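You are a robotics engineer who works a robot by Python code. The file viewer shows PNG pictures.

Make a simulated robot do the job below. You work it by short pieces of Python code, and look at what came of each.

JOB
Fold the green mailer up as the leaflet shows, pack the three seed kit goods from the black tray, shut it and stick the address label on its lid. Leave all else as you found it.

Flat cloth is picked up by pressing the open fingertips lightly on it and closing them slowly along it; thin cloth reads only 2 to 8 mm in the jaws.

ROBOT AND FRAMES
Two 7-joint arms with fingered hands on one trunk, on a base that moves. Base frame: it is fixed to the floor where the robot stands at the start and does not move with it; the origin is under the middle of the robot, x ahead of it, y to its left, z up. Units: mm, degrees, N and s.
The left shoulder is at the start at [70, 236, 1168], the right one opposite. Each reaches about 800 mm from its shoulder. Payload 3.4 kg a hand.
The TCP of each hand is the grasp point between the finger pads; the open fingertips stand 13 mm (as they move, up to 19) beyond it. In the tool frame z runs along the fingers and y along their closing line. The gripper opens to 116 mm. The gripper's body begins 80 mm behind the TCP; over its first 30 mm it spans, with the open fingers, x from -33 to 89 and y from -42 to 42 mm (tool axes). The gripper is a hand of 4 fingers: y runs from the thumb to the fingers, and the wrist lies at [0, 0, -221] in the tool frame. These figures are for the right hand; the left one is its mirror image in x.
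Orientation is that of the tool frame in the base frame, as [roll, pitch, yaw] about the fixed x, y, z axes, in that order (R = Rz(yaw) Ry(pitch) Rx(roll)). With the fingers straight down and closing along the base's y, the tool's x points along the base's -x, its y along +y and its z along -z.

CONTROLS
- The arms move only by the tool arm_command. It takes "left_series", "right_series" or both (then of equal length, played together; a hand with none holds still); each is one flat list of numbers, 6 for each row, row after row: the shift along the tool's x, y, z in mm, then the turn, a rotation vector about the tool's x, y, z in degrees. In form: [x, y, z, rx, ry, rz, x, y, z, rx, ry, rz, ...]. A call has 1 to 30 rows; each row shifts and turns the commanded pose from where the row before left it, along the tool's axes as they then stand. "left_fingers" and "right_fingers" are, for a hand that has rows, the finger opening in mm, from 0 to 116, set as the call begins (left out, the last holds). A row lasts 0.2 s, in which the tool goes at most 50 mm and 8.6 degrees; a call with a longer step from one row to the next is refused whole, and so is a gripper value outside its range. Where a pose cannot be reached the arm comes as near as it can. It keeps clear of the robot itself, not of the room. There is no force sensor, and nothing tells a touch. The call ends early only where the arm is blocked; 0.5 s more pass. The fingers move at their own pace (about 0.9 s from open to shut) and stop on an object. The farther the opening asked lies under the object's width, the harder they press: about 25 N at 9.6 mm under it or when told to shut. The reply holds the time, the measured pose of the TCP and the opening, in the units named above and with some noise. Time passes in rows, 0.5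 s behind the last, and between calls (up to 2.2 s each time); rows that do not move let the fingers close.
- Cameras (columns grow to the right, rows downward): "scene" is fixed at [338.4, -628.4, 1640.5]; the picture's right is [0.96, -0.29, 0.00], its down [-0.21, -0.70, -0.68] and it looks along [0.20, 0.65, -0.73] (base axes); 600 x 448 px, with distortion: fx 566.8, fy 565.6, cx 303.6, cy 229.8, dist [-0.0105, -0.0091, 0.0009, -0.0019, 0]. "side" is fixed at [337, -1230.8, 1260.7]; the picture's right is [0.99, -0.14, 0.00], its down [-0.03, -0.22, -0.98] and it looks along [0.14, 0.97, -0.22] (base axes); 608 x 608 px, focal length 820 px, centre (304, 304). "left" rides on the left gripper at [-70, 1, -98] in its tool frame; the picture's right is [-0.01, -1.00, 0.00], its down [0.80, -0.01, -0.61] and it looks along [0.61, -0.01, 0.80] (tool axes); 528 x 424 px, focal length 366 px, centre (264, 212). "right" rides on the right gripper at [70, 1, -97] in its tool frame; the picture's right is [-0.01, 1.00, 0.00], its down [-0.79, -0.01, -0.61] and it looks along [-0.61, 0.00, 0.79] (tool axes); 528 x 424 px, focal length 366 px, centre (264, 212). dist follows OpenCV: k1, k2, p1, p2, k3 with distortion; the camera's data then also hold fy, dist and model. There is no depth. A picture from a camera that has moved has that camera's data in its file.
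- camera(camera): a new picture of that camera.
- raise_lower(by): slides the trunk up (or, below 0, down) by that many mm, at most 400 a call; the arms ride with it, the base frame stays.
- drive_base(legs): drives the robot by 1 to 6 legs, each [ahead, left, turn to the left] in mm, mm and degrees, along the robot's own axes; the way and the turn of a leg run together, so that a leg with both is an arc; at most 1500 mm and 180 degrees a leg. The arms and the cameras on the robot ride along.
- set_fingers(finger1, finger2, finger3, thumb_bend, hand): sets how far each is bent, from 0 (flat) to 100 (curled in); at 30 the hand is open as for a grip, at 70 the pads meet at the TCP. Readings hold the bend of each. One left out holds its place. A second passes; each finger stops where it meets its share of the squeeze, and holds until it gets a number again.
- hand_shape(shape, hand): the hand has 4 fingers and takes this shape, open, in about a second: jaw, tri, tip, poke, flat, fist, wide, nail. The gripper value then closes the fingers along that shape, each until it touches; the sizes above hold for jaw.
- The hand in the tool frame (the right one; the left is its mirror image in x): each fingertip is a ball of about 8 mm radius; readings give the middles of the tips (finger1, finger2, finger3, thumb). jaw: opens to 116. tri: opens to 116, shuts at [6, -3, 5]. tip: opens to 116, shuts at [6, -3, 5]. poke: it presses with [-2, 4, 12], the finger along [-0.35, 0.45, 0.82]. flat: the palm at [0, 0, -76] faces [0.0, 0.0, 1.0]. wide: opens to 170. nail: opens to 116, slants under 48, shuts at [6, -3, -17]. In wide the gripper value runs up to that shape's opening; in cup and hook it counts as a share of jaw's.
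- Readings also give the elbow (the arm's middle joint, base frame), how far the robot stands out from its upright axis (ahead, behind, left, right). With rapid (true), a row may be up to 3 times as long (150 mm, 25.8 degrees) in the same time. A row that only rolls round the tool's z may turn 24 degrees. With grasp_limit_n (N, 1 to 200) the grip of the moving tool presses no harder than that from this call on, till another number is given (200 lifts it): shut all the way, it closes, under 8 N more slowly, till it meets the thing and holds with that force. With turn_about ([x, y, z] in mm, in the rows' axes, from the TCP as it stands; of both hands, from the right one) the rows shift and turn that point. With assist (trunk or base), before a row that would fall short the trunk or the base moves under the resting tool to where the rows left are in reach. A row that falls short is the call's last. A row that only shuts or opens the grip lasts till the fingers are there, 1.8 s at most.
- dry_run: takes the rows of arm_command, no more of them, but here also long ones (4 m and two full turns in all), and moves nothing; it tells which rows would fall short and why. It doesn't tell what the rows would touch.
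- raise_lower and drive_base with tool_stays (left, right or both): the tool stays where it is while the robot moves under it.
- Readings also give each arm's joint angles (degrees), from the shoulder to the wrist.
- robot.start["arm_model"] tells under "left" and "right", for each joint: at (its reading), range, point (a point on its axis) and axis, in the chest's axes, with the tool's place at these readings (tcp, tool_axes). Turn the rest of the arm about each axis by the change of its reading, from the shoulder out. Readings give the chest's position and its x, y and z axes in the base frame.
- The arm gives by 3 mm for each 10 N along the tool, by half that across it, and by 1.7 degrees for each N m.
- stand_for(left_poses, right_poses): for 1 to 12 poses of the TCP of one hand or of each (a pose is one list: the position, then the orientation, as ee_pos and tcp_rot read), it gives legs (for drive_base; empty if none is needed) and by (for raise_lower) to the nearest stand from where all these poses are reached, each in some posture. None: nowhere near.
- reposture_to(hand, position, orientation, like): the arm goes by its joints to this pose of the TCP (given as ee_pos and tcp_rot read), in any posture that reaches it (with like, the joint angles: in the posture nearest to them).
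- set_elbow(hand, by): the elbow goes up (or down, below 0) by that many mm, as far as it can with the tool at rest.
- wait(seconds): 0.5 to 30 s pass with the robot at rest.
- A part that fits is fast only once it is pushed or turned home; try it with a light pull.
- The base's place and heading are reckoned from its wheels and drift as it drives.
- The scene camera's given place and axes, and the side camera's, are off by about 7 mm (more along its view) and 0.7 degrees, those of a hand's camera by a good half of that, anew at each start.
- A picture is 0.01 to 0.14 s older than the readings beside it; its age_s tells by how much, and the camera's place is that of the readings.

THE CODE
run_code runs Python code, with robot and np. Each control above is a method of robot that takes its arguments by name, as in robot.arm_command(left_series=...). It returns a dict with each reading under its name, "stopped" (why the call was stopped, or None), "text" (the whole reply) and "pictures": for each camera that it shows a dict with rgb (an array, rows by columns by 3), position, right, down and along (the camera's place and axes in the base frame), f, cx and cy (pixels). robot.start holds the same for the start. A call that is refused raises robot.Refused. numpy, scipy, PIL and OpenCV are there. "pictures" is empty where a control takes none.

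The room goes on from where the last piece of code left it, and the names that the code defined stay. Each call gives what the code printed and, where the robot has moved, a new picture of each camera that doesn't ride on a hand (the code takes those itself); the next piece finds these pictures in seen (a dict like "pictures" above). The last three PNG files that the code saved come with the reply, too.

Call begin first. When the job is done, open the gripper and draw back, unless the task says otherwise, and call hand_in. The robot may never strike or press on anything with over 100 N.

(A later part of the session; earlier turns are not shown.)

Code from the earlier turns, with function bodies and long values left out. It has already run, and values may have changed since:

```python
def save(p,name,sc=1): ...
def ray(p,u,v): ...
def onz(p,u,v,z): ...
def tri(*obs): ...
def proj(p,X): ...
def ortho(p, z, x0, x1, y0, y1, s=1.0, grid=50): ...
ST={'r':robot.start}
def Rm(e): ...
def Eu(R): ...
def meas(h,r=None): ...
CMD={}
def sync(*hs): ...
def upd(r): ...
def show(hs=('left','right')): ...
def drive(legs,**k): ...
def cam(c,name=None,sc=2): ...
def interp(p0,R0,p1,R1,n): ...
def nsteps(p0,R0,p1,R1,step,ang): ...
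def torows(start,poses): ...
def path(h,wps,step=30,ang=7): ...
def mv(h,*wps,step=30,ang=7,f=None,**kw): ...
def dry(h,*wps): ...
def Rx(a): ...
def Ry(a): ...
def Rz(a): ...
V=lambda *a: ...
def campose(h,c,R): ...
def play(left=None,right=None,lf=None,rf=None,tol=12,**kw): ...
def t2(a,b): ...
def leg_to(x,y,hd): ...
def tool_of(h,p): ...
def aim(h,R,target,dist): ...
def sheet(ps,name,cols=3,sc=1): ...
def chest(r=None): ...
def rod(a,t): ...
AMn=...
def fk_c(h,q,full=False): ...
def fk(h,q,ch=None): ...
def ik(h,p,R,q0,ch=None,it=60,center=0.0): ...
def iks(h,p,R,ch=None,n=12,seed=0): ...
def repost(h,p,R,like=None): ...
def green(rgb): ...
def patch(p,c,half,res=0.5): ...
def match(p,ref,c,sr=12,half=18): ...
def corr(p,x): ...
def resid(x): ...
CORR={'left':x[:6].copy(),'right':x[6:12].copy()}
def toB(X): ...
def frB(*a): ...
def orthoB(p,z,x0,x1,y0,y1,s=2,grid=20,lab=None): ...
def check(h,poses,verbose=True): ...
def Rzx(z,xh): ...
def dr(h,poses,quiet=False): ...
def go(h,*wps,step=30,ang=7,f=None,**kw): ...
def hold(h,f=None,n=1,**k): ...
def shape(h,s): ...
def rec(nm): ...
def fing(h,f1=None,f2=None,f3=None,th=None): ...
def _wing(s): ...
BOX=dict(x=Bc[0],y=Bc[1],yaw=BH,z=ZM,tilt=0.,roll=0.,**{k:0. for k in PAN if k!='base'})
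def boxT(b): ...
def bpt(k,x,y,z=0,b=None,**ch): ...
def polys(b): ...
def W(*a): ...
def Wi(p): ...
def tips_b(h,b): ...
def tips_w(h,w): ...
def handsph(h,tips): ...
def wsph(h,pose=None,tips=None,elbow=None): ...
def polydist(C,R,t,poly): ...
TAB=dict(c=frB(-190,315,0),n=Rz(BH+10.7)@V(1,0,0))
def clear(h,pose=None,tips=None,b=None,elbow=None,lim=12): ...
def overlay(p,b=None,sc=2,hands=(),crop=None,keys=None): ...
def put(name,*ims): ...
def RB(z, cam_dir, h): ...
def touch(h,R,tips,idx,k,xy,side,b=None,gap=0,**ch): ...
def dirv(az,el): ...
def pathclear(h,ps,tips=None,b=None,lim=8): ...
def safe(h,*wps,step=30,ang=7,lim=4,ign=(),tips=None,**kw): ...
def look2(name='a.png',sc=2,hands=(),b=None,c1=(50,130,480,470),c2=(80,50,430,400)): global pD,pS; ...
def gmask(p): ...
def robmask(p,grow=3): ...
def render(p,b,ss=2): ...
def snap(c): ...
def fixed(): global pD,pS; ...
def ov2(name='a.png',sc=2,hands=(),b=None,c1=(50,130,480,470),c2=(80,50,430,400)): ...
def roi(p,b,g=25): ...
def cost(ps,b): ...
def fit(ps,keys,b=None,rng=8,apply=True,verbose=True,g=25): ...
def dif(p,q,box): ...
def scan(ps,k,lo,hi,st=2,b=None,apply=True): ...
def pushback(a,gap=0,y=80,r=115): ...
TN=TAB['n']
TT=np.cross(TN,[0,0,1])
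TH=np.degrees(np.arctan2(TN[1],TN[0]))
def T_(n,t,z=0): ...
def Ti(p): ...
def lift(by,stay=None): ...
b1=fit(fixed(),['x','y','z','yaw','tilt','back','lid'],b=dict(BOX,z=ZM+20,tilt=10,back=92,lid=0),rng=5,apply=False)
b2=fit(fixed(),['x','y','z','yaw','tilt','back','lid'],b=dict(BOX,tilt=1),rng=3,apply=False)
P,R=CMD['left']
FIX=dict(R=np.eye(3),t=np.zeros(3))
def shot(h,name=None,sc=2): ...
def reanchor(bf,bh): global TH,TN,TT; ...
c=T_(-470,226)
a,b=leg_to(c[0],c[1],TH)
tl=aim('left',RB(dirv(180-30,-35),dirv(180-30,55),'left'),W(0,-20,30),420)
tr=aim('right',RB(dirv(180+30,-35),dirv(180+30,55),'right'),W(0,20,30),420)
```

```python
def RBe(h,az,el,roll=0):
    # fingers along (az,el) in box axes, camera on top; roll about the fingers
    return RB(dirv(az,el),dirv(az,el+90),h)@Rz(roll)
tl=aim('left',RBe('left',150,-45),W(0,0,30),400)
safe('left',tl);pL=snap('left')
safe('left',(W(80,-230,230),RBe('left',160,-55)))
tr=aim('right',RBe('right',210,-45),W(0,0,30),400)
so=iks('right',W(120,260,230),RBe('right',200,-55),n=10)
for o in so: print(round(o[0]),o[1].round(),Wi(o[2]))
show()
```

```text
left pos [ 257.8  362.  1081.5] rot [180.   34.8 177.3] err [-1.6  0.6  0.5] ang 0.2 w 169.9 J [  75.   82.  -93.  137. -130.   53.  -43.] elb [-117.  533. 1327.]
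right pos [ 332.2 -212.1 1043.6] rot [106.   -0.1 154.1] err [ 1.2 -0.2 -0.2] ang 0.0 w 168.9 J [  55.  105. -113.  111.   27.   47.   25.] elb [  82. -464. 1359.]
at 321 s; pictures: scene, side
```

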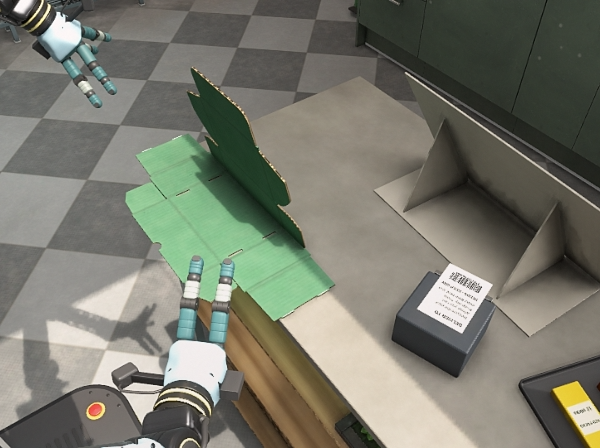

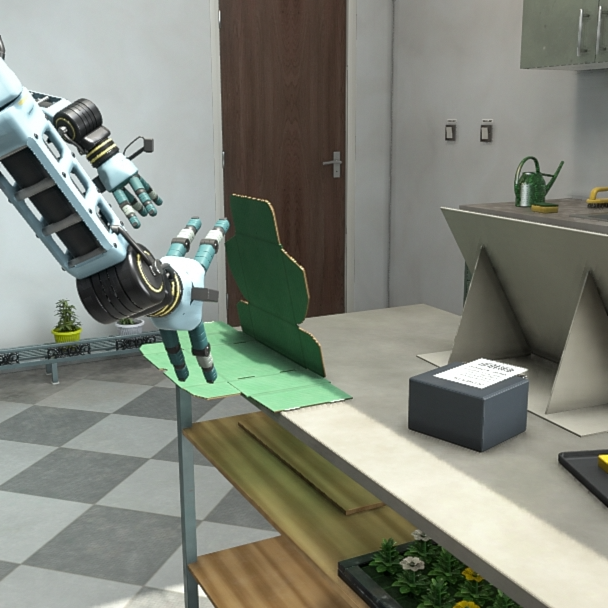

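```python
st=(W(70,260,215),RBe('right',200,-65))
so=iks('right',*st,n=14)
for o in so: print(round(o[0]),o[1].round(),Wi(o[2]))
go('right',W(150,340,260))
repost('right',*st,like=[75,75,-93,125,-115,60,-40]);show(['right'])
safe('right',tr);pR=snap('right')
safe('right',st)
bf=fit(fixed(),['x','y','yaw','back','lid'],rng=2,apply=False)
b_l=fit([pL],['x','y','yaw'],rng=3,apply=False);b_r=fit([pR],['x','y','yaw'],rng=3,apply=False)
bh=fit([pL,pR],['x','y','yaw','back'],rng=3,apply=False)
put('a.png',overlay(pL,bh,1.5),overlay(pR,bh,1.5))
```

```text
17 [  61.   78.  -74.  127. -115.   62.  -58.] [377.8 496.5 459.1]
17 [ 56.  78. -69. 127.  64. -63. 122.] [379.1 496.2 454.3]
17 [  38.   75.  -49.  127. -117.   67.  -61.] [384.  493.6 432.9]
17 [-42. 117.  20. 127.  73. -38. 134.] [343.6 472.4 575. ]
17 [ 18.  67. -27. 127.  59. -75. 115.] [392.9 481.9 389.4]
17 [ -39.  122.   16.  127. -106.   35.  -44.] [337.5 463.2 591.4]
right pos [ 415.2 -103.6 1065.4] rot [179.9 -24.8  37.4] err [0. 0. 0.] ang 0.0 w 168.9 J [  68.   79.  -83.  127. -116.   59.  -57.] elb [ 193. -422. 1325.]
{'x': 404.3, 'y': 164.8, 'yaw': -162.3, 'back': 98.9, 'lid': 3.5} 1011
{'x': 407.9, 'y': 163.5, 'yaw': -162.4} 4463
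{'x': 407.2, 'y': 165.7, 'yaw': -162.2} 4757
{'x': 405.7, 'y': 164.9, 'yaw': -162.2, 'back': 98.3} 7926
at 330 s; pictures: scene, side, a.png
```

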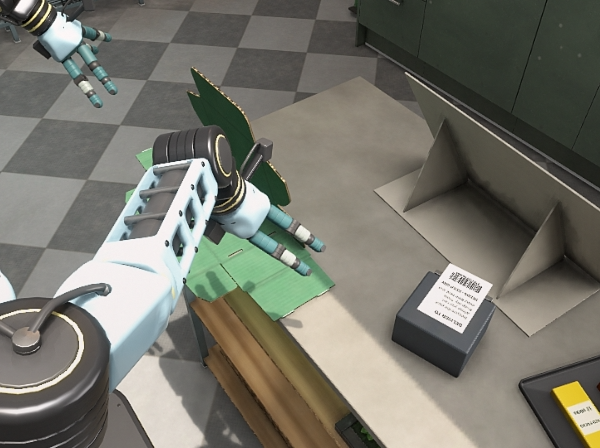

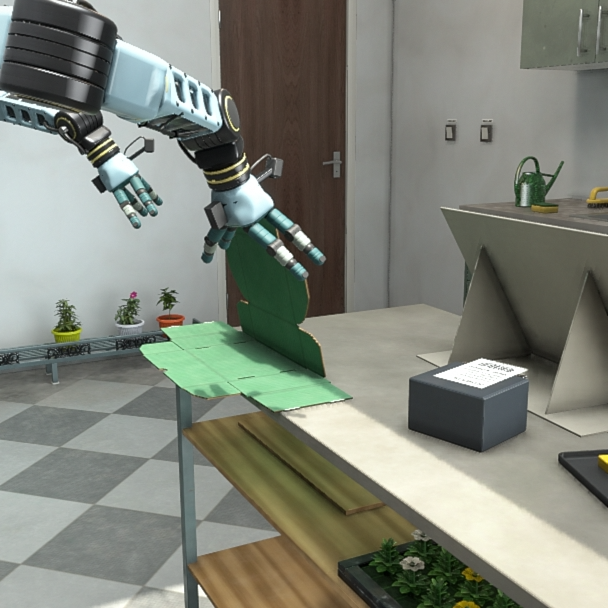

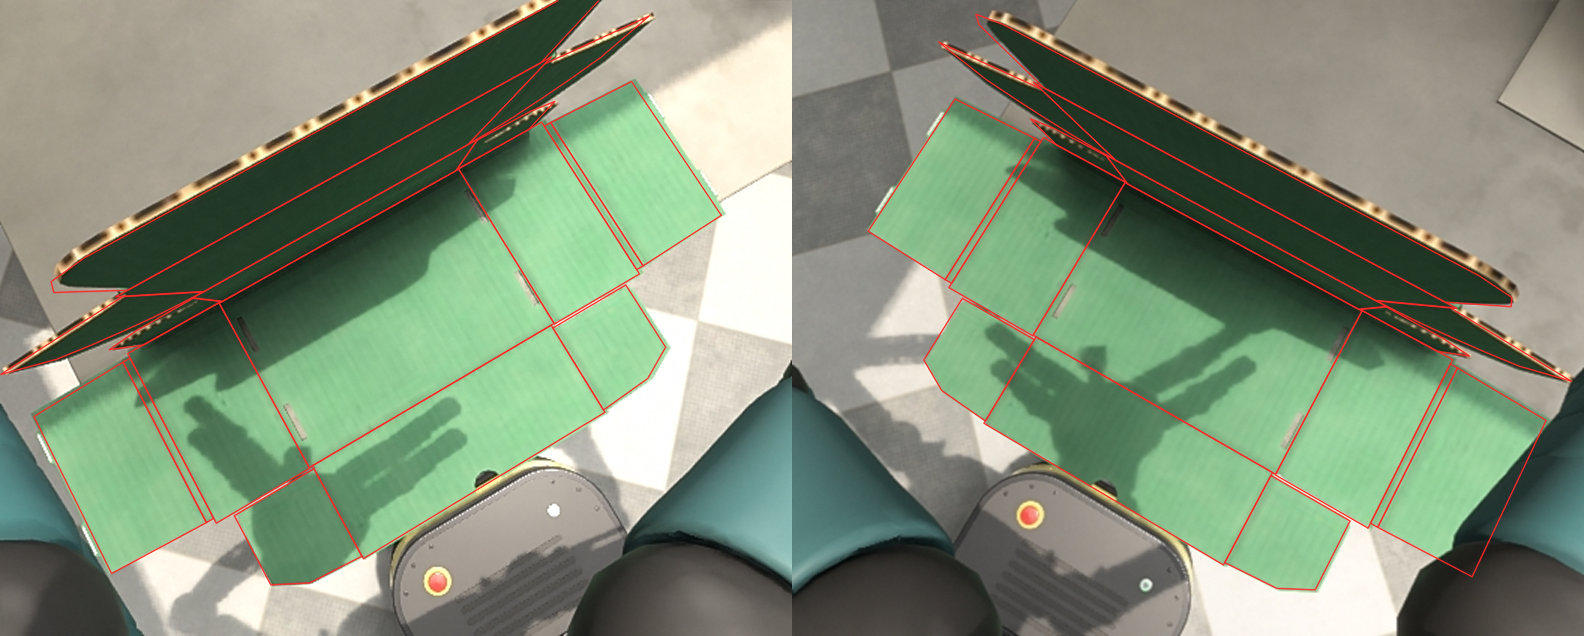

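```python
reanchor(bf,bh);BOX.update(x=bh['x'],y=bh['y'],yaw=bh['yaw'],back=98.7,lid=3.6)
shape('left','jaw');hold('left',90,2);shape('right','jaw');hold('right',0,5)
TPS=np.array(ST['r']['right_fingertips']);print(TPS)
TPS={'right':np.array([[19,5.5,4],[-19,5.5,4],[-19,-5.5,4],[19,-5.5,4.]]),'left':np.array([[-19,5.5,4],[19,5.5,4],[19,-5.5,4],[-19,-5.5,4.]])}
tp90=tips_w('left',90)
def holdpose(h,x,y,tilt,w=90,az=0,gap=0):
    R=RB(Rz(az)@V(-np.sin(np.radians(tilt)),0,-np.cos(np.radians(tilt))),Rz(az)@V(1,0,0),h)
    return touch(h,R,tips_w(h,w),(0,1,2,3),'base',(x,y),1,gap=gap+0.7)
hp=holdpose('left',12,-45,20);print(clear('left',hp,tp90))
up_=(hp[0]+Rz(BOX['yaw'])@V(60,-30,130),hp[1])
mid=(W(90,-170,200),RB([-0.2,0,-1],[0,-1,0],'left'))
ps=path('left',[mid,up_,hp]);print(dr('left',ps),pathclear('left',ps))
for o in iks('left',*hp,n=12): print(round(o[0]),o[1].round(),Wi(o[2]))
def pushlid_out(a,gap=0): return touch('right',RBe('right',200,-25-(98-a)*0.3),TPS['right'],(0,3),'back',(-71.5-118,65),1,back=a,lid=0,gap=gap)
for a in (100,75,52): print(a,clear('right',pushlid_out(a),TPS['right'],dict(BOX,back=a,lid=0)))
print(dr('right',path('right',[pushlid_out(102,60),pushlid_out(102,10)])+[pushlid_out(a) for a in range(100,50,-5)]))
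```

```text
drift 1.5 0.1 0.09
[[ 19.6   6.7   5.2]
 [-19.    4.5   3.8]
 [-18.8  -5.6   4.3]
 [ 19.   -2.6   3.5]]
{'base': (0.7, 'tip0+'), 'sideM': (4.7, 'tip3+'), 'table': (2.7, 'tip0')}
True {'base': (0.1, 'tip0+', 33), 'sideM': (4.7, 'tip3+', 33), 'table': (2.1, 'tip0', 33)}
35 [ 35.  12. -63.  75.  20. -73. -34.] [ 282.7 -274.1  280.5]
15 [  48.   16.  -82.   75. -147.   68.  157.] [ 247.2 -289.8  317.5]
2 [ 11. -21. -12.  75. 157.  72. 107.] [ 377.1 -139.5  251.5]
100 {'lid': (0.0, 'tip0+'), 'wingP': (10.5, 'mid0+')}
75 {'back': (10.3, 'tip1+'), 'lid': (-0.0, 'tip0+')}
52 {'back': (0.1, 'tip1+'), 'lid': (-0.6, 'tip1+'), 'wingP': (8.8, 'mid1+')}
right hand would fall short: row 4, 5, 6, 7, 8 (row 4: joint 5 at its end (1 is at the shoulder); short by 6.0 mm and 1.0 degrees; another posture of the arm reaches the last pose; with assist the robot looks for a place from which the rows are in reach)
False
at 339 s; pictures: scene, side
```

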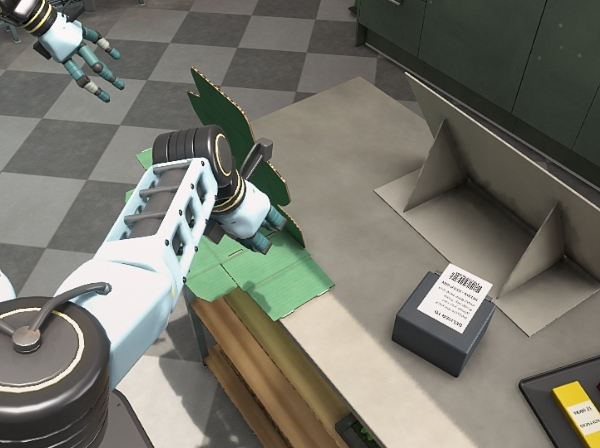

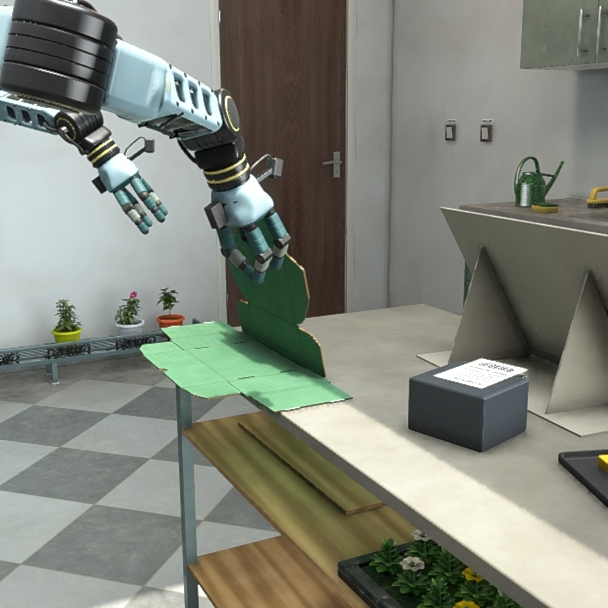

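```python
def track(h,poses,q0,ch=None):
    q=np.array(q0,float);rng=AMn[h]['rng'];mg=999;Q=[];E=[]
    for p,R in poses:
        q,e,pts=ik(h,p,R,q,ch,it=15)
        if e>3: return -1,Q,E
        m=np.minimum(q-rng[:,0],rng[:,1]-q);m[3]=min((rng[3,1]-q[3])*2,q[3]-10);mg=min(mg,m.min());Q.append(q);E.append(pts[3])
    return mg,Q,E
def plan(h,poses,n=24,ch=None,top=3,verbose=True):
    rs=np.random.RandomState(1);rng=AMn[h]['rng'];out=[];seen_=[]
    poses=poses[::max(1,len(poses)//20)]+[poses[-1]]
    cp,cA=ch or chest();s=1 if h=='left' else -1
    for k in range(n):
        q0=np.array(ST['r'][h+'_joint angles']) if k==0 else V(rs.uniform(0,100),rs.uniform(15,80),rs.uniform(-110,0),90,rs.uniform(-150,150),rs.choice([-60,60]),rs.uniform(-150,150))
        q,e,pts=ik(h,*poses[0],q0,ch,60,0.05 if k else 0)
        if e>2 or any(np.abs(q-o).max()<15 for o in seen_): continue
        seen_.append(q);mg,Q,E=track(h,poses,q,ch)
        if mg<0: continue
        Ec=(np.array(E)-cp)@cA.T;outw=(Ec[:,1]*s).min()
        out.append((min(mg,35)+min(0,outw-270)*0.3-0.03*np.abs(q-ST['r'][h+'_joint angles']).sum()/2,mg,q,Q[-1],E,k==0))
    out.sort(key=lambda o:-o[0])
    if verbose:
        for o in out[:top]: print(h,'cur' if o[5] else '   ',round(o[0]),round(o[1]),o[2].round(),o[3].round(),Wi(o[4][0]).round(),Wi(o[4][-1]).round())
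        if not out: print(h,'no posture')
    return out
def seq(poses,step=30,ang=7):
    out=[poses[0]]
    for a,b in zip(poses[:-1],poses[1:]): out+=interp(*a,*b,nsteps(*a,*b,step,ang))
    return out
def pushlid_out(a,gap=0): return touch('right',RBe('right',200,-22-(98-a)*0.3),TPS['right'],(0,3),'back',(-71.5-118,65),1,back=a,lid=0,gap=gap) if a>70 else touch('right',RBe('right',200,-22-(98-a)*0.3),TPS['right'],(0,1,2,3),'back',(-71.5-105,65),1,back=a,lid=0,gap=gap)
def pushlid_out(a,gap=0): return touch('right',RBe('right',200,-22-(98-a)*0.6),TPS['right'],(0,3),'back',(-71.5-118,65),1,back=a,lid=0,gap=gap)
for a in (100,75,52): print(a,clear('right',pushlid_out(a),TPS['right'],dict(BOX,back=a,lid=0)))
stR=(W(60,200,200),RBe('right',200,-35))
pr_=seq([stR,pushlid_out(102,40)]+[pushlid_out(a) for a in range(100,50,-5)])
o=plan('right',pr_)
def pushfront(a,gap=0,y=55,r=66):
    el=min(20,90-a-15)
    return touch('right',RBe('right',205,el),TPS['right'],(0,3),'front',(71.5+r,y),-1,front=a,gap=gap)
for a in (0,30,60,90,125): print(a,clear('right',pushfront(a),TPS['right'],dict(BOX,front=a)))
o2=plan('right',seq([stR,(W(260,120,60),RBe('right',205,0)),pushfront(0,30)]+[pushfront(a) for a in range(0,126,5)]))
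stL=(W(110,-120,170),hp[1])
o3=plan('left',seq([stL,hp,holdpose('left',-8,-45,3)]))
```

```text
100 {'lid': (-0.0, 'tip0+'), 'wingP': (11.0, 'mid0+')}
75 {'lid': (-0.0, 'tip0+')}
52 {'back': (6.9, 'tip1+'), 'lid': (0.0, 'tip0+')}
right     13 22 [  1.  70. -34. 133.  11. -40. 144.] [ 63.  24. -93.  71.  36. -36. 142.] [432. 481. 389.] [225. 318. 376.]
right     13 22 [-13.  57. -16. 133.  19. -43. 124.] [ 41.  19. -57.  71.  26. -46. 117.] [467. 453. 336.] [269. 296. 305.]
right     7 22 [-18.  40.  -7. 133.  24. -49. 104.] [ 29.   7. -32.  71.  15. -52.  98.] [497. 400. 284.] [301. 248. 269.]
0 {'front': (0.0, 'tip0-')}
30 {'front': (0.0, 'tip0-')}
60 {'front': (-0.0, 'tip0-')}
90 {'front': (-0.0, 'tip0-')}
125 {'front': (-0.0, 'tip0-')}
right no posture
left     5 26 [  81.   44. -104.  125.   52.  -76.   -1.] [  65.    3. -101.   45.   78.  -62.  -41.] [ 238. -411.  454.] [ 206. -226.  374.]
left     4 26 [ 62.  45. -86. 125.  46. -86.  -9.] [ 55.   3. -77.  45.  55. -71. -45.] [ 260. -415.  397.] [ 224. -226.  342.]
left     -10 13 [  34.   38.  -57.  125. -148.   99.  156.] [  48.    0.  -61.   45. -140.   76.  130.] [ 309. -390.  312.] [ 239. -217.  323.]
at 339 s; pictures: none, as the robot has not moved
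```

```python
safe('right',(W(90,370,300),RBe('right',190,-55)));safe('left',(W(90,-370,300),RBe('left',170,-55)))
lift(-70)
homeR=(W(110,370,220),RBe('right',195,-45))
homeL=(W(110,-370,220),RB([-0.3,0.1,-1],[1,0,0],'left'))
pr_=seq([homeR,stR,pushlid_out(102,40)]+[pushlid_out(a) for a in range(100,50,-5)])
o=plan('right',pr_)
o2=plan('right',seq([homeR,(W(230,200,60),RBe('right',205,0)),pushfront(0,30)]+[pushfront(a) for a in range(0,126,5)]))
o3=plan('left',seq([homeL,stL,hp,holdpose('left',-8,-45,3)]))
for a in (0,60,125): 
    print(a,[(round(x[0]),x[1].round()) for x in iks('right',*pushfront(a))])
```

```text
right no posture
right no posture
left     9 18 [ 82.  96. -79. 125.  89. -75. -59.] [ 65.  11. -84.  62.  65. -78. -37.] [ 449. -518.  422.] [ 203. -265.  303.]
left     8 18 [ 105.   96. -101.  125.   87.  -77.  -59.] [  75.   10. -102.   62.   81.  -69.  -34.] [ 449. -518.  412.] [ 189. -262.  341.]
left     7 18 [ 64.  96. -63. 125.  90. -73. -59.] [ 58.  10. -72.  62.  55. -83. -40.] [ 449. -517.  431.] [ 215. -259.  279.]
0 [(39, array([  4.,  16., -68.,  52.,  46.,  75.,  70.])), (34, array([ -4.,  11., -48.,  52.,  25.,  70.,  77.])), (33, array([  13.,   18.,  -87.,   52., -116.,  -82., -115.])), (6, array([-13., -17.,  13.,  52., 134., -75., -75.]))]
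60 [(54, array([  6.,  31., -72.,  82.,  62.,  61.,  55.])), (47, array([ -9.,  24., -49.,  82.,  39.,  51.,  65.])), (44, array([  12.,   33.,  -81.,   82., -111.,  -66., -128.])), (8, array([-26., -15.,   0.,  82., 136., -53., -66.]))]
125 [(27, array([  7.,  25., -39., 117.,  11., -68., 112.])), (4, array([  52.,   44.,  -88.,  117., -160.,   58.,  -28.])), (3, array([ 104.,   21., -144.,  117.,   17.,  -43., -153.]))]
at 344 s; pictures: scene, side
```

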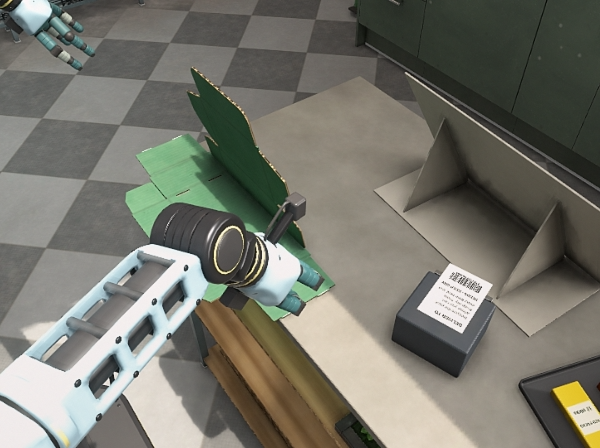

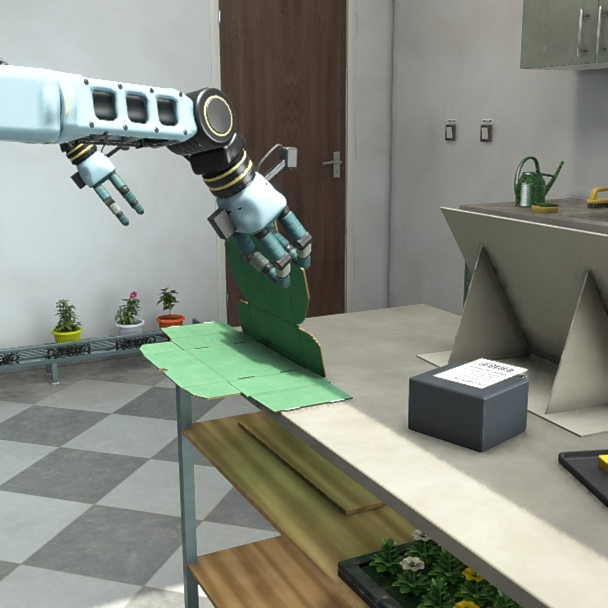

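```python
def rodpush(h,k,xy,along,beta,side,gap=0,b=None,cam=1,lean=0,**ch):
    # hand rides with panel k; fingers point along 'along' (flat coords), tipped by beta into the panel; camera away from it (cam=1)
    Rp,t=boxT(dict(b or BOX,**ch))[k];n=Rp[:,2]*side;a=Rp@V(*along,0);a/=np.linalg.norm(a)
    z=a*np.cos(np.radians(beta))-n*np.sin(np.radians(beta))
    R=Rzx(z,n*cam*(1 if h=='right' else -1))@Rz(lean)
    return touch(h,R,TPS[h],(1,2) if cam==1 else (0,3),k,xy,side,b,gap,**ch)
def pushfront(a,gap=0,beta=20): return rodpush('right','front',(71.5+63,55),(0,-1),beta,-1,gap,front=a)
for a in (0,30,60,90,125): print(a,clear('right',pushfront(a),TPS['right'],dict(BOX,front=a)))
homeR=(W(60,370,200),RBe('right',200,-50))
o=plan('right',seq([homeR,stR,pushlid_out(102,40)]+[pushlid_out(a) for a in range(100,50,-5)]))
for dz in (0,-70):
    ch=(chest()[0]+V(0,0,dz),chest()[1]);print(dz)
    o2=plan('right',seq([pushfront(0,30)]+[pushfront(a) for a in range(0,126,5)]),ch=ch)
def pushlid_out(a,gap=0): return rodpush('right','back',(-71.5-112,60),(0,-1),25,1,gap,back=a,lid=0)
for a in (100,75,52): print(a,clear('right',pushlid_out(a),TPS['right'],dict(BOX,back=a,lid=0)))
o=plan('right',seq([pushlid_out(102,60)]+[pushlid_out(a) for a in range(100,50,-5)]))
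```

```text
0 {'front': (0.0, 'tip1-')}
30 {'front': (0.0, 'tip1-')}
60 {'front': (0.0, 'tip1-')}
90 {'front': (0.0, 'tip1-')}
125 {'front': (0.0, 'tip2-')}
right     -3 5 [ 38. 104. -53. 123.  89. -33.  94.] [  87.   26. -114.   82.   49.  -35.  154.] [471. 500. 462.] [202. 330. 391.]
right     -6 5 [-23.  61.  29. 123.  71. -67.  86.] [ 36.  14. -38.  82.  21. -63. 106.] [482. 475. 295.] [280. 280. 212.]
0
right no posture
-70
right cur -11 1 [ 33.   9. -80.  11.   2. 104. -54.] [  68.   57. -106.  102.   18.   27.   76.] [304. 244. 119.] [301. 445. 275.]
right     -11 1 [ 31.   8. -62.  11. -16. 104. -52.] [  1.  15.  -6. 102. -92.  68. 140.] [304. 244. 119.] [423. 298.  83.]
right     -12 1 [ 34.   9. -96.  11.  17. 104. -56.] [  77.   55. -118.  102.   31.   29.   66.] [304. 244. 119.] [287. 440. 295.]
100 {'back': (11.5, 'mid2+'), 'lid': (-0.0, 'tip1+')}
75 {'back': (11.5, 'mid2+'), 'lid': (0.0, 'tip2+')}
52 {'back': (11.5, 'mid2+'), 'lid': (0.0, 'tip2+')}
right     29 36 [ 33.  45. -75.  81.  16.  43.  20.] [ 66.  26. -98.  46.   5.  46.  96.] [335. 404. 243.] [223. 326. 308.]
right     29 36 [ 18.  39. -51.  81. -12.  42.  37.] [ 59.  26. -81.  46. -15.  46. 104.] [371. 385. 207.] [234. 326. 288.]
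right     29 34 [  55.   45. -107.   81.   46.   50.    3.] [  72.   25. -113.   46.   22.   47.   90.] [287. 403. 287.] [214. 322. 325.]
at 344 s; pictures: none, as the robot has not moved
```

```python
def Wv(*a): return Rz(BOX['yaw'])@V(*a)
p0=pushlid_out(102,60);homeR=(p0[0]+Wv(90,220,90),p0[1]);print(Wi(homeR[0]))
mv('right',CMD['right'][0]+V(0,0,0))
ps=seq([homeR,p0]+[pushlid_out(a) for a in range(100,50,-5)]);o=plan('right',ps)
repost('right',*homeR,like=o[0][2])
o3=plan('left',seq([homeL,stL,hp,holdpose('left',-8,-45,3)]),top=1)
repost('left',*homeL,like=o3[0][2]);show()
safe('left',stL,(hp[0]+V(0,0,12),hp[1]),lim=3)
def press(h,pose,depth,verbose=True):
    # lower onto the pose, then sink the command by depth
    mv(h,(pose[0]+V(0,0,3),pose[1]),step=8);hold(h,None,1)
    mv(h,(pose[0]-V(0,0,depth),pose[1]),step=4,tol=20)
    if verbose: print(h,'press err',Rz(BOX['yaw']).T@(meas(h)[0]-CMD[h][0]),'tips',np.array(ST['r'][h+'_fingertips'])[:,1:].round().tolist())
press('left',hp,7)
fit(fixed(),['x','y','yaw','back','lid'],rng=2);ov2(c1=(100,100,480,470),c2=(80,0,450,400))
```

```text
[127.8 275.6 181.3]
right     30 35 [  59.   86. -107.   97.   24.   68.   23.] [  71.   25. -112.   45.   21.   47.   90.] [424. 501. 387.] [215. 321. 324.]
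right     30 35 [ 24.  86. -70.  97.  22.  67.  25.] [ 65.  26. -97.  45.   3.  46.  97.] [431. 501. 380.] [224. 326. 307.]
right     29 35 [ -4.  85. -40.  97.  18.  67.  28.] [ 60.  26. -84.  45. -12.  46. 103.] [440. 500. 372.] [232. 326. 291.]
left     9 18 [ 82.  96. -79. 125.  89. -75. -59.] [ 65.  11. -84.  62.  65. -78. -37.] [ 449. -517.  423.] [ 203. -265.  303.]
left pos [ 188.5  483.7 1069.4] rot [173.7 -16.5  19.5] err [0. 0. 0.] ang 0.0 w 90.0 J [ 73.  97. -70. 126.  90. -74. -59.] elb [-180.  519. 1278.]
right pos [ 368.2 -136.5 1032.5] rot [ 85.   11.  172.3] err [0.5 0.2 0.2] ang 0.1 w 0.2 J [  52.   87. -100.   98.   23.   68.   24.] elb [ 150. -441. 1237.]
left press err [-0.8 -1.2  7.4] tips [[52.0, 4.0], [53.0, 6.0], [-53.0, 5.0], [-52.0, 6.0]]
{'x': 406.1, 'y': 163.6, 'yaw': -162.5, 'back': 99.0, 'lid': 3.3} 952
at 356 s; pictures: scene, side, a.png
```

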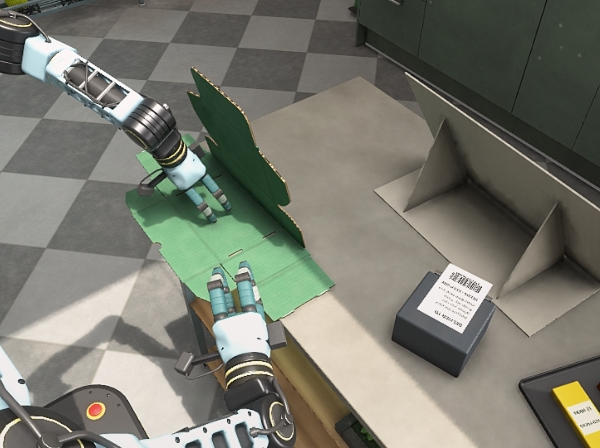

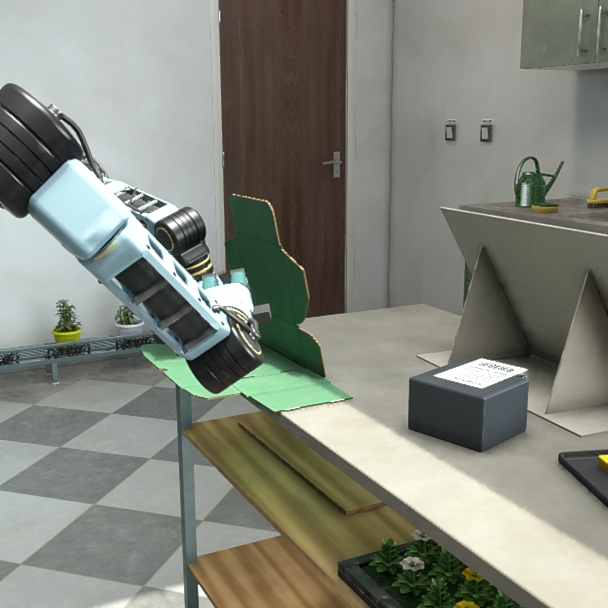

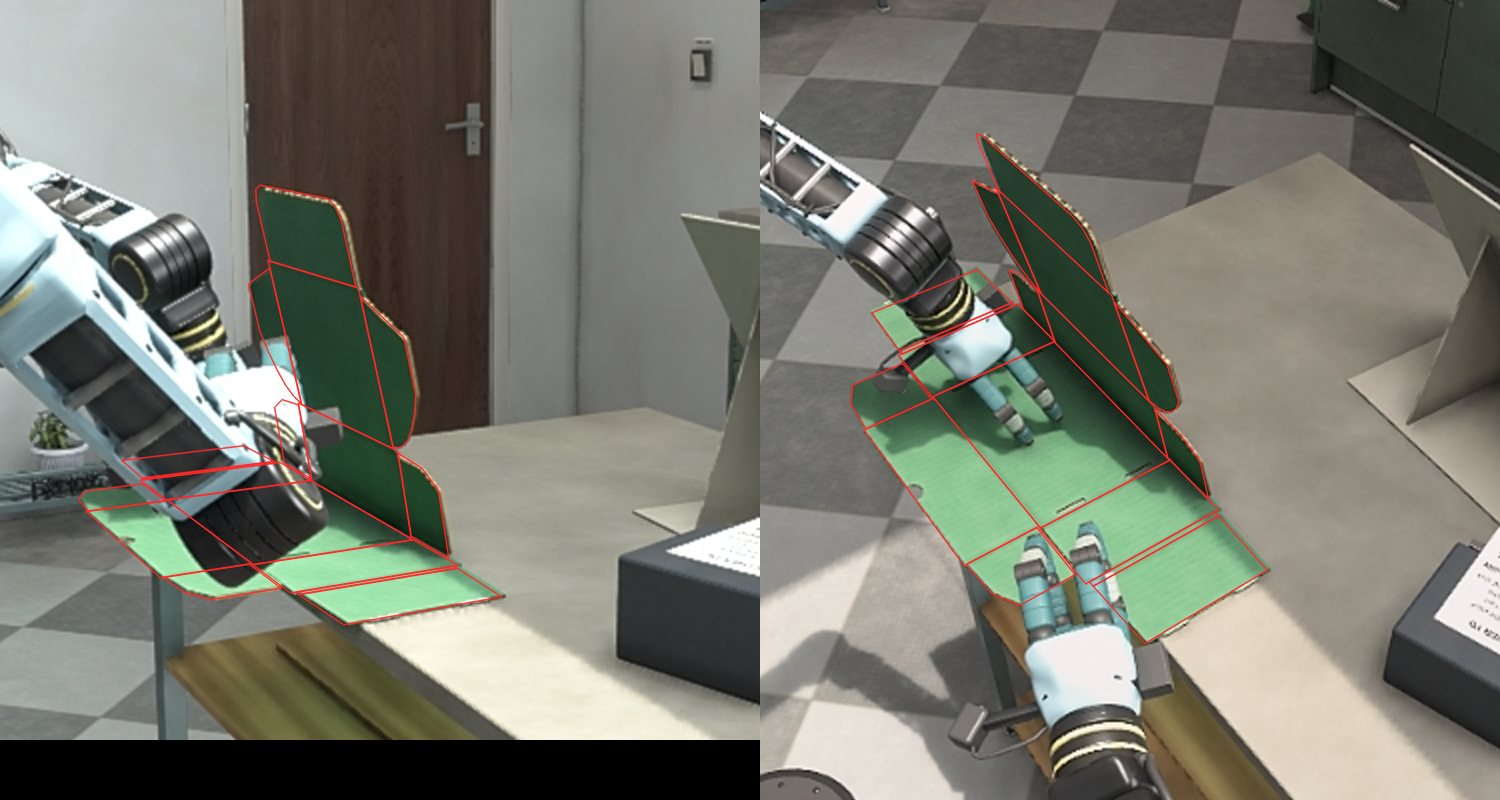

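```python
def hh(pl,pr,tl=None,tr=None):
    A,ra,_=wsph('left',pl,tl);B_,rb,_=wsph('right',pr,tr)
    return round(float((np.linalg.norm(A[:,None]-B_[None],axis=2)-ra[:,None]-rb[None]).min()),1)
print([hh(CMD['left'],pushlid_out(a,g)) for a,g in((102,60),(100,0),(60,0))])
safe('right',pushlid_out(102,40),pushlid_out(102,4),lim=-1)
def easeback(amin):
    ps=[pushlid_out(a) for a in np.linspace(100,amin,12)];assert dr('right',ps);play(right=ps)
    print(np.array(ST['r']['right_fingertips']).round().tolist())
    b1=fit(fixed(),['back','lid'],b=dict(BOX,back=amin+3,lid=-7),rng=3,apply=False);ov2('b.png',b=b1,c1=(100,100,480,470),c2=(80,0,450,400))
    play(right=[pushlid_out(a) for a in np.linspace(amin,104,12)[1:]])
    scan(fixed(),'back',75,100,1);fit([pD,pS],['x','y','yaw','back','lid'],rng=2);ov2(c1=(100,100,480,470),c2=(80,0,450,400))
easeback(60)
```

```text
[30.1, 36.9, 84.8]
[[20.0, 7.0, 5.0], [-19.0, 4.0, 4.0], [-19.0, -6.0, 4.0], [19.0, -3.0, 4.0]]
{'back': 59.1, 'lid': 1.3} 841
{'x': 407.0, 'y': 165.0, 'yaw': -162.3, 'back': 73.9, 'lid': -0.3} 1025
at 366 s; pictures: scene, side, b.png, a.png
```

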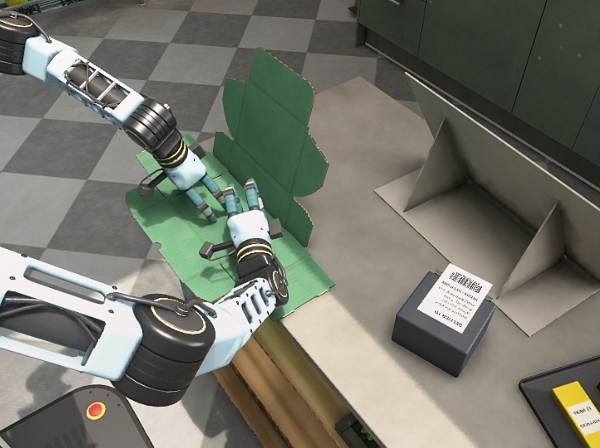

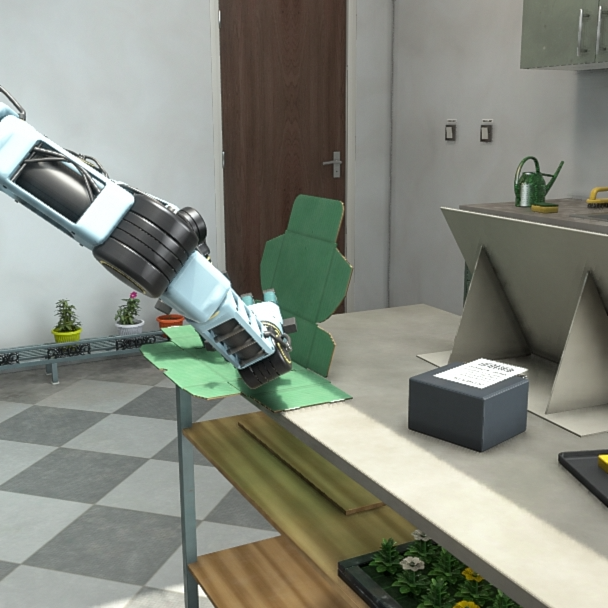

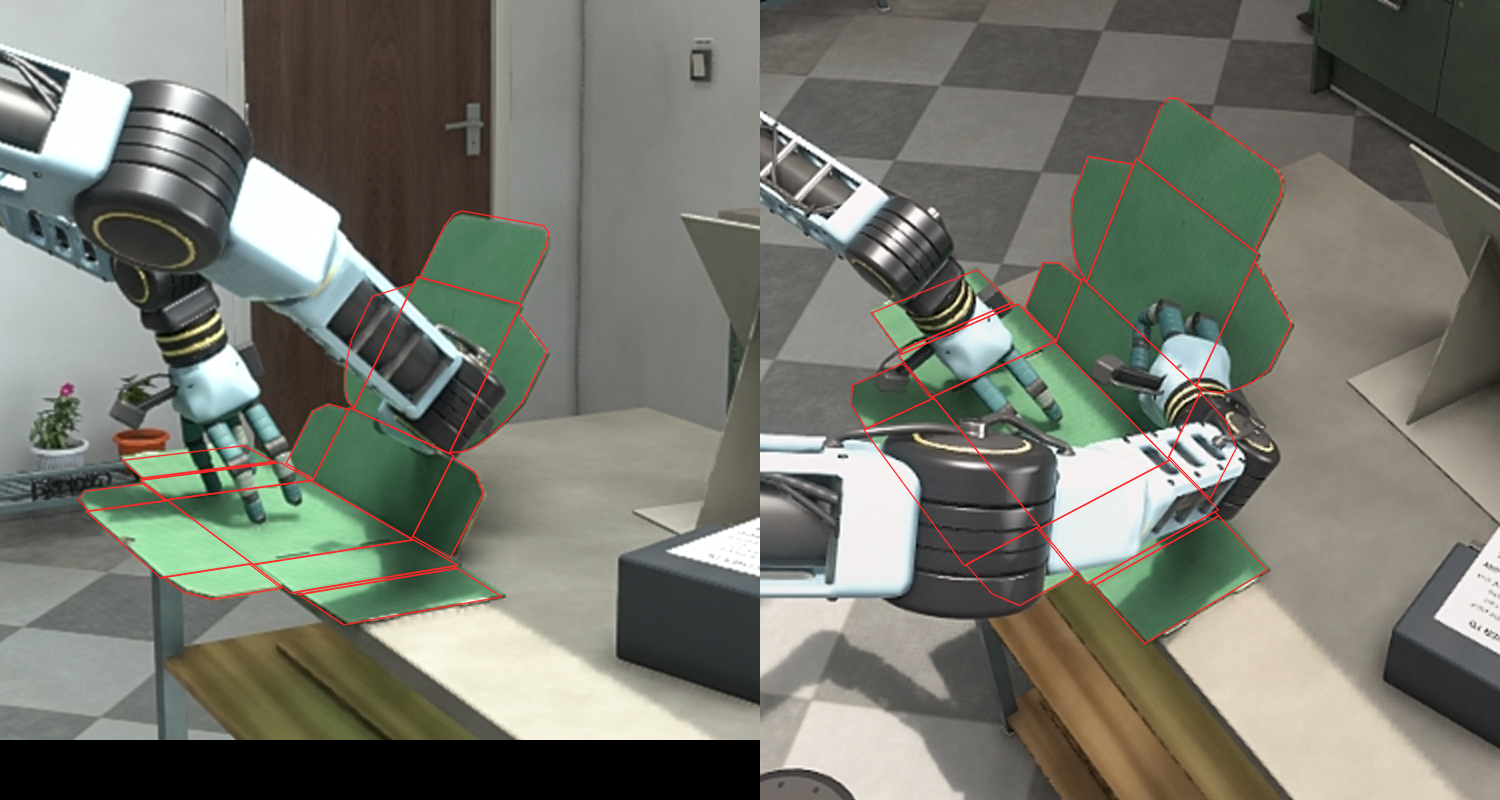

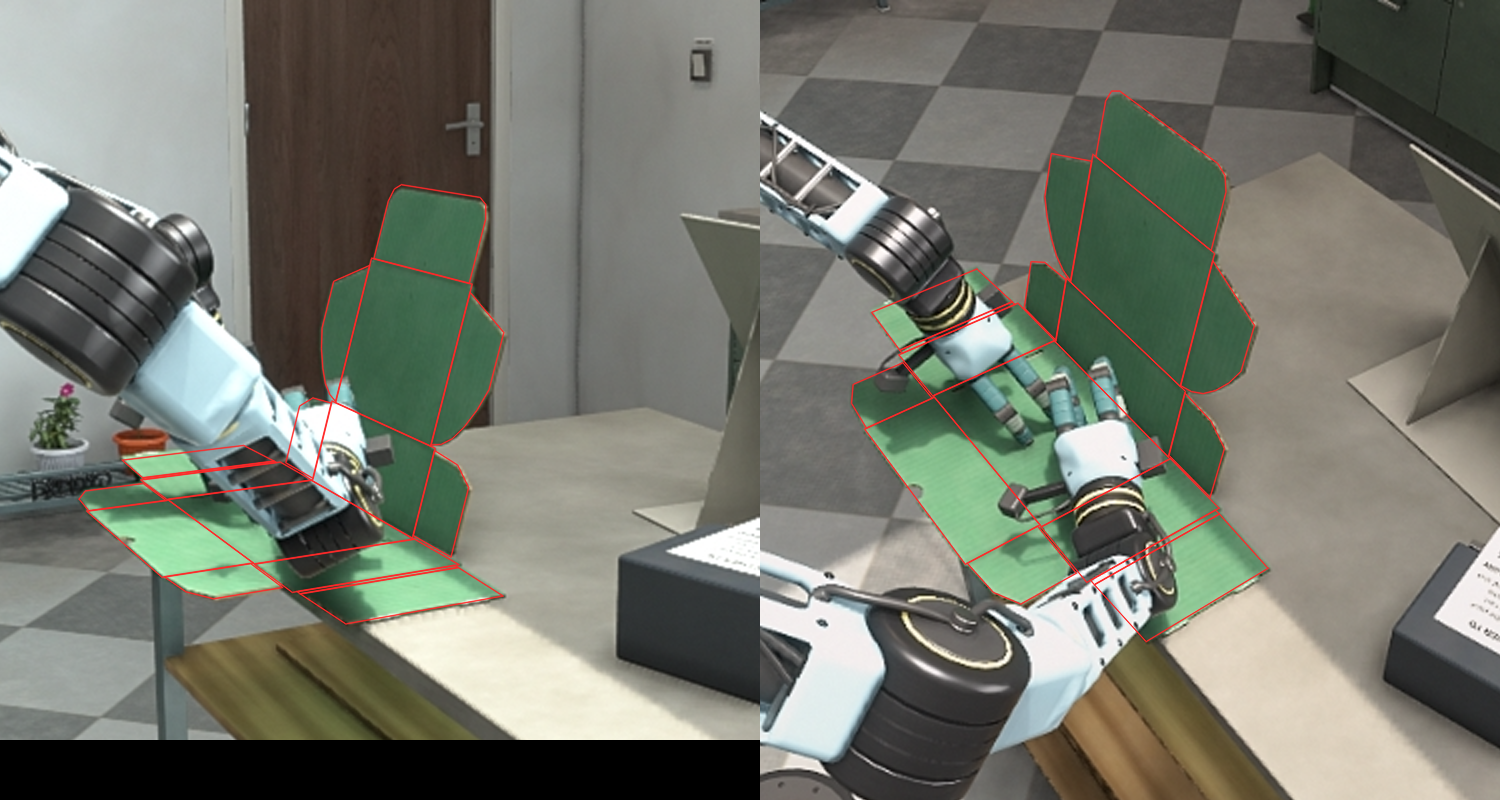

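```python
safe('right',(CMD['right'][0]+Wv(70,170,40),None))
mv('left',CMD['left'][0]+V(0,0,40))
hp=holdpose('left',-12,-45,0)
safe('left',(hp[0]+V(0,0,150),hp[1]))
safe('right',(W(170,260,170),None))
lift(-110)
print(Wi(CMD['left'][0]),Wi(CMD['right'][0]))
def pushfront(a,gap=0,beta=22): return rodpush('right','front',(71.5+64,55),(0.35,-1) if False else (0,-1),beta,-1,gap,front=a)
pre=(pushfront(0,25)[0]+Wv(90,0,0),pushfront(0)[1])
ps=path('right',[(W(270,180,40),pushfront(40)[1]),pre,pushfront(0,15)])+[pushfront(a) for a in range(0,126,5)]
print(pathclear('right',ps[:-26]));print(dr('right',ps));o=plan('right',[CMD['right']]+ps)
for a in (60,90,110,125): print(a,clear('left',hp,tp90,dict(BOX,front=a)),hh(hp,pushfront(a)))
```

```text
[-11.1 -45.   57.4] [171.9 260.4  61. ]
{}
True
right     29 30 [ 18.  90. -73. 104.  25.  68.  14.] [  71.   61. -103.  110.   10.   20.   87.] [440. 505. 283.] [312. 459. 249.]
right cur 28 28 [  52.   90. -107.  104.   25.   68.   14.] [  81.   60. -114.  110.   26.   22.   74.] [440. 505. 283.] [301. 456. 269.]
right     28 29 [ -5.  90. -49. 104.  25.  68.  14.] [ 63.  62. -93. 110.  -2.  20.  97.] [440. 505. 282.] [321. 460. 234.]
60 {'base': (0.7, 'tip0+'), 'sideM': (4.7, 'tip2+'), 'table': (2.7, 'tip0')} 92.9
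90 {'base': (0.7, 'tip0+'), 'sideM': (4.7, 'tip2+'), 'table': (2.7, 'tip0')} 66.8
110 {'base': (0.7, 'tip0+'), 'sideM': (4.7, 'tip2+'), 'table': (2.7, 'tip0')} 47.8
125 {'base': (0.7, 'tip0+'), 'front': (9.7, 'prox0+'), 'feM': (11.2, 'prox3+'), 'sideM': (4.7, 'tip2+'), 'table': (2.7, 'tip0')} 35.8
at 374 s; pictures: scene, side
```

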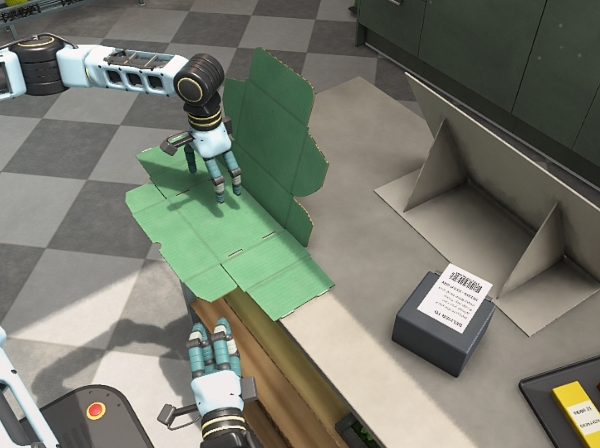

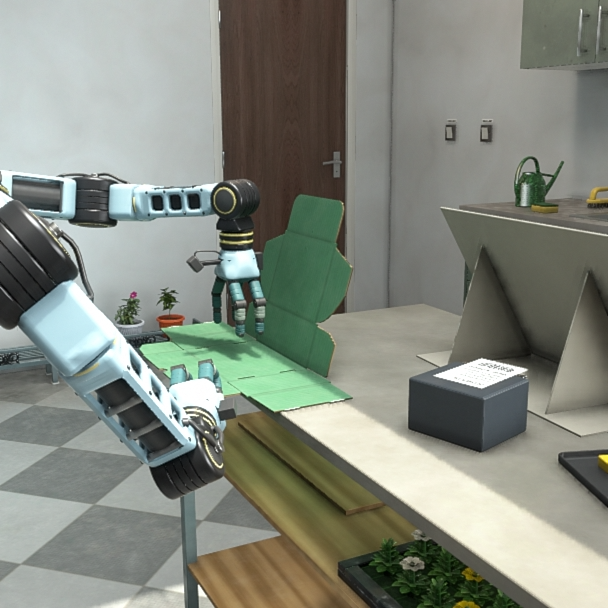

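```python
hp=holdpose('left',-10,-35,0)
safe('left',(hp[0]+V(0,0,12),hp[1]),lim=3);press('left',hp,10)
safe('right',(W(270,180,40),pushfront(40)[1]),pre,pushfront(0,15))
ps=[pushfront(0,7)]+[pushfront(a) for a in np.linspace(0,116,25)];assert dr('right',ps);play(right=ps)
print(np.array(ST['r']['right_fingertips']).round().tolist());show()
b1=fit(fixed(),['x','y','yaw','front'],b=dict(BOX,front=114),rng=3,apply=False);ov2('b.png',b=b1,c1=(100,150,480,470),c2=(80,30,450,400))
play(right=[pushfront(a) for a in np.linspace(116,66,11)[1:]])
safe('right',CMD['right'][0]+Wv(60,140,0),ign=('front','feP'))
scan(fixed(),'front',60,100,1);fit([pD,pS],['x','y','yaw','front','back'],rng=2);ov2(c1=(100,150,480,470),c2=(80,30,450,400))
```

```text
left press err [ 0.9 -0.   8.6] tips [[52.0, 4.0], [54.0, 5.0], [-53.0, 5.0], [-53.0, 4.0]]
[[20.0, 7.0, 5.0], [-19.0, 4.0, 4.0], [-19.0, -6.0, 4.0], [19.0, -3.0, 4.0]]
left pos [404.6 201.4 864.7] rot [179.8  -0.3  17.8] err [-1.3  0.   8.7] ang 0.4 w 88.7 J [ 75.  12. -80.  68.  74. -90. -35.] elb [ 146.  365. 1093.]
right pos [355.7  96.4 920.9] rot [100.1 -24.  173.3] err [-1.5  1.4  0.1] ang 0.4 w 0.2 J [  83.   60. -121.  112.   43.   25.   48.] elb [ 259. -358. 1127.]
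{'x': 406.6, 'y': 163.4, 'yaw': -162.3, 'front': 118.2} 869
{'x': 407.3, 'y': 163.6, 'yaw': -162.4, 'front': 74.0, 'back': 74.1} 1781
at 392 s; pictures: scene, side, b.png, a.png
```

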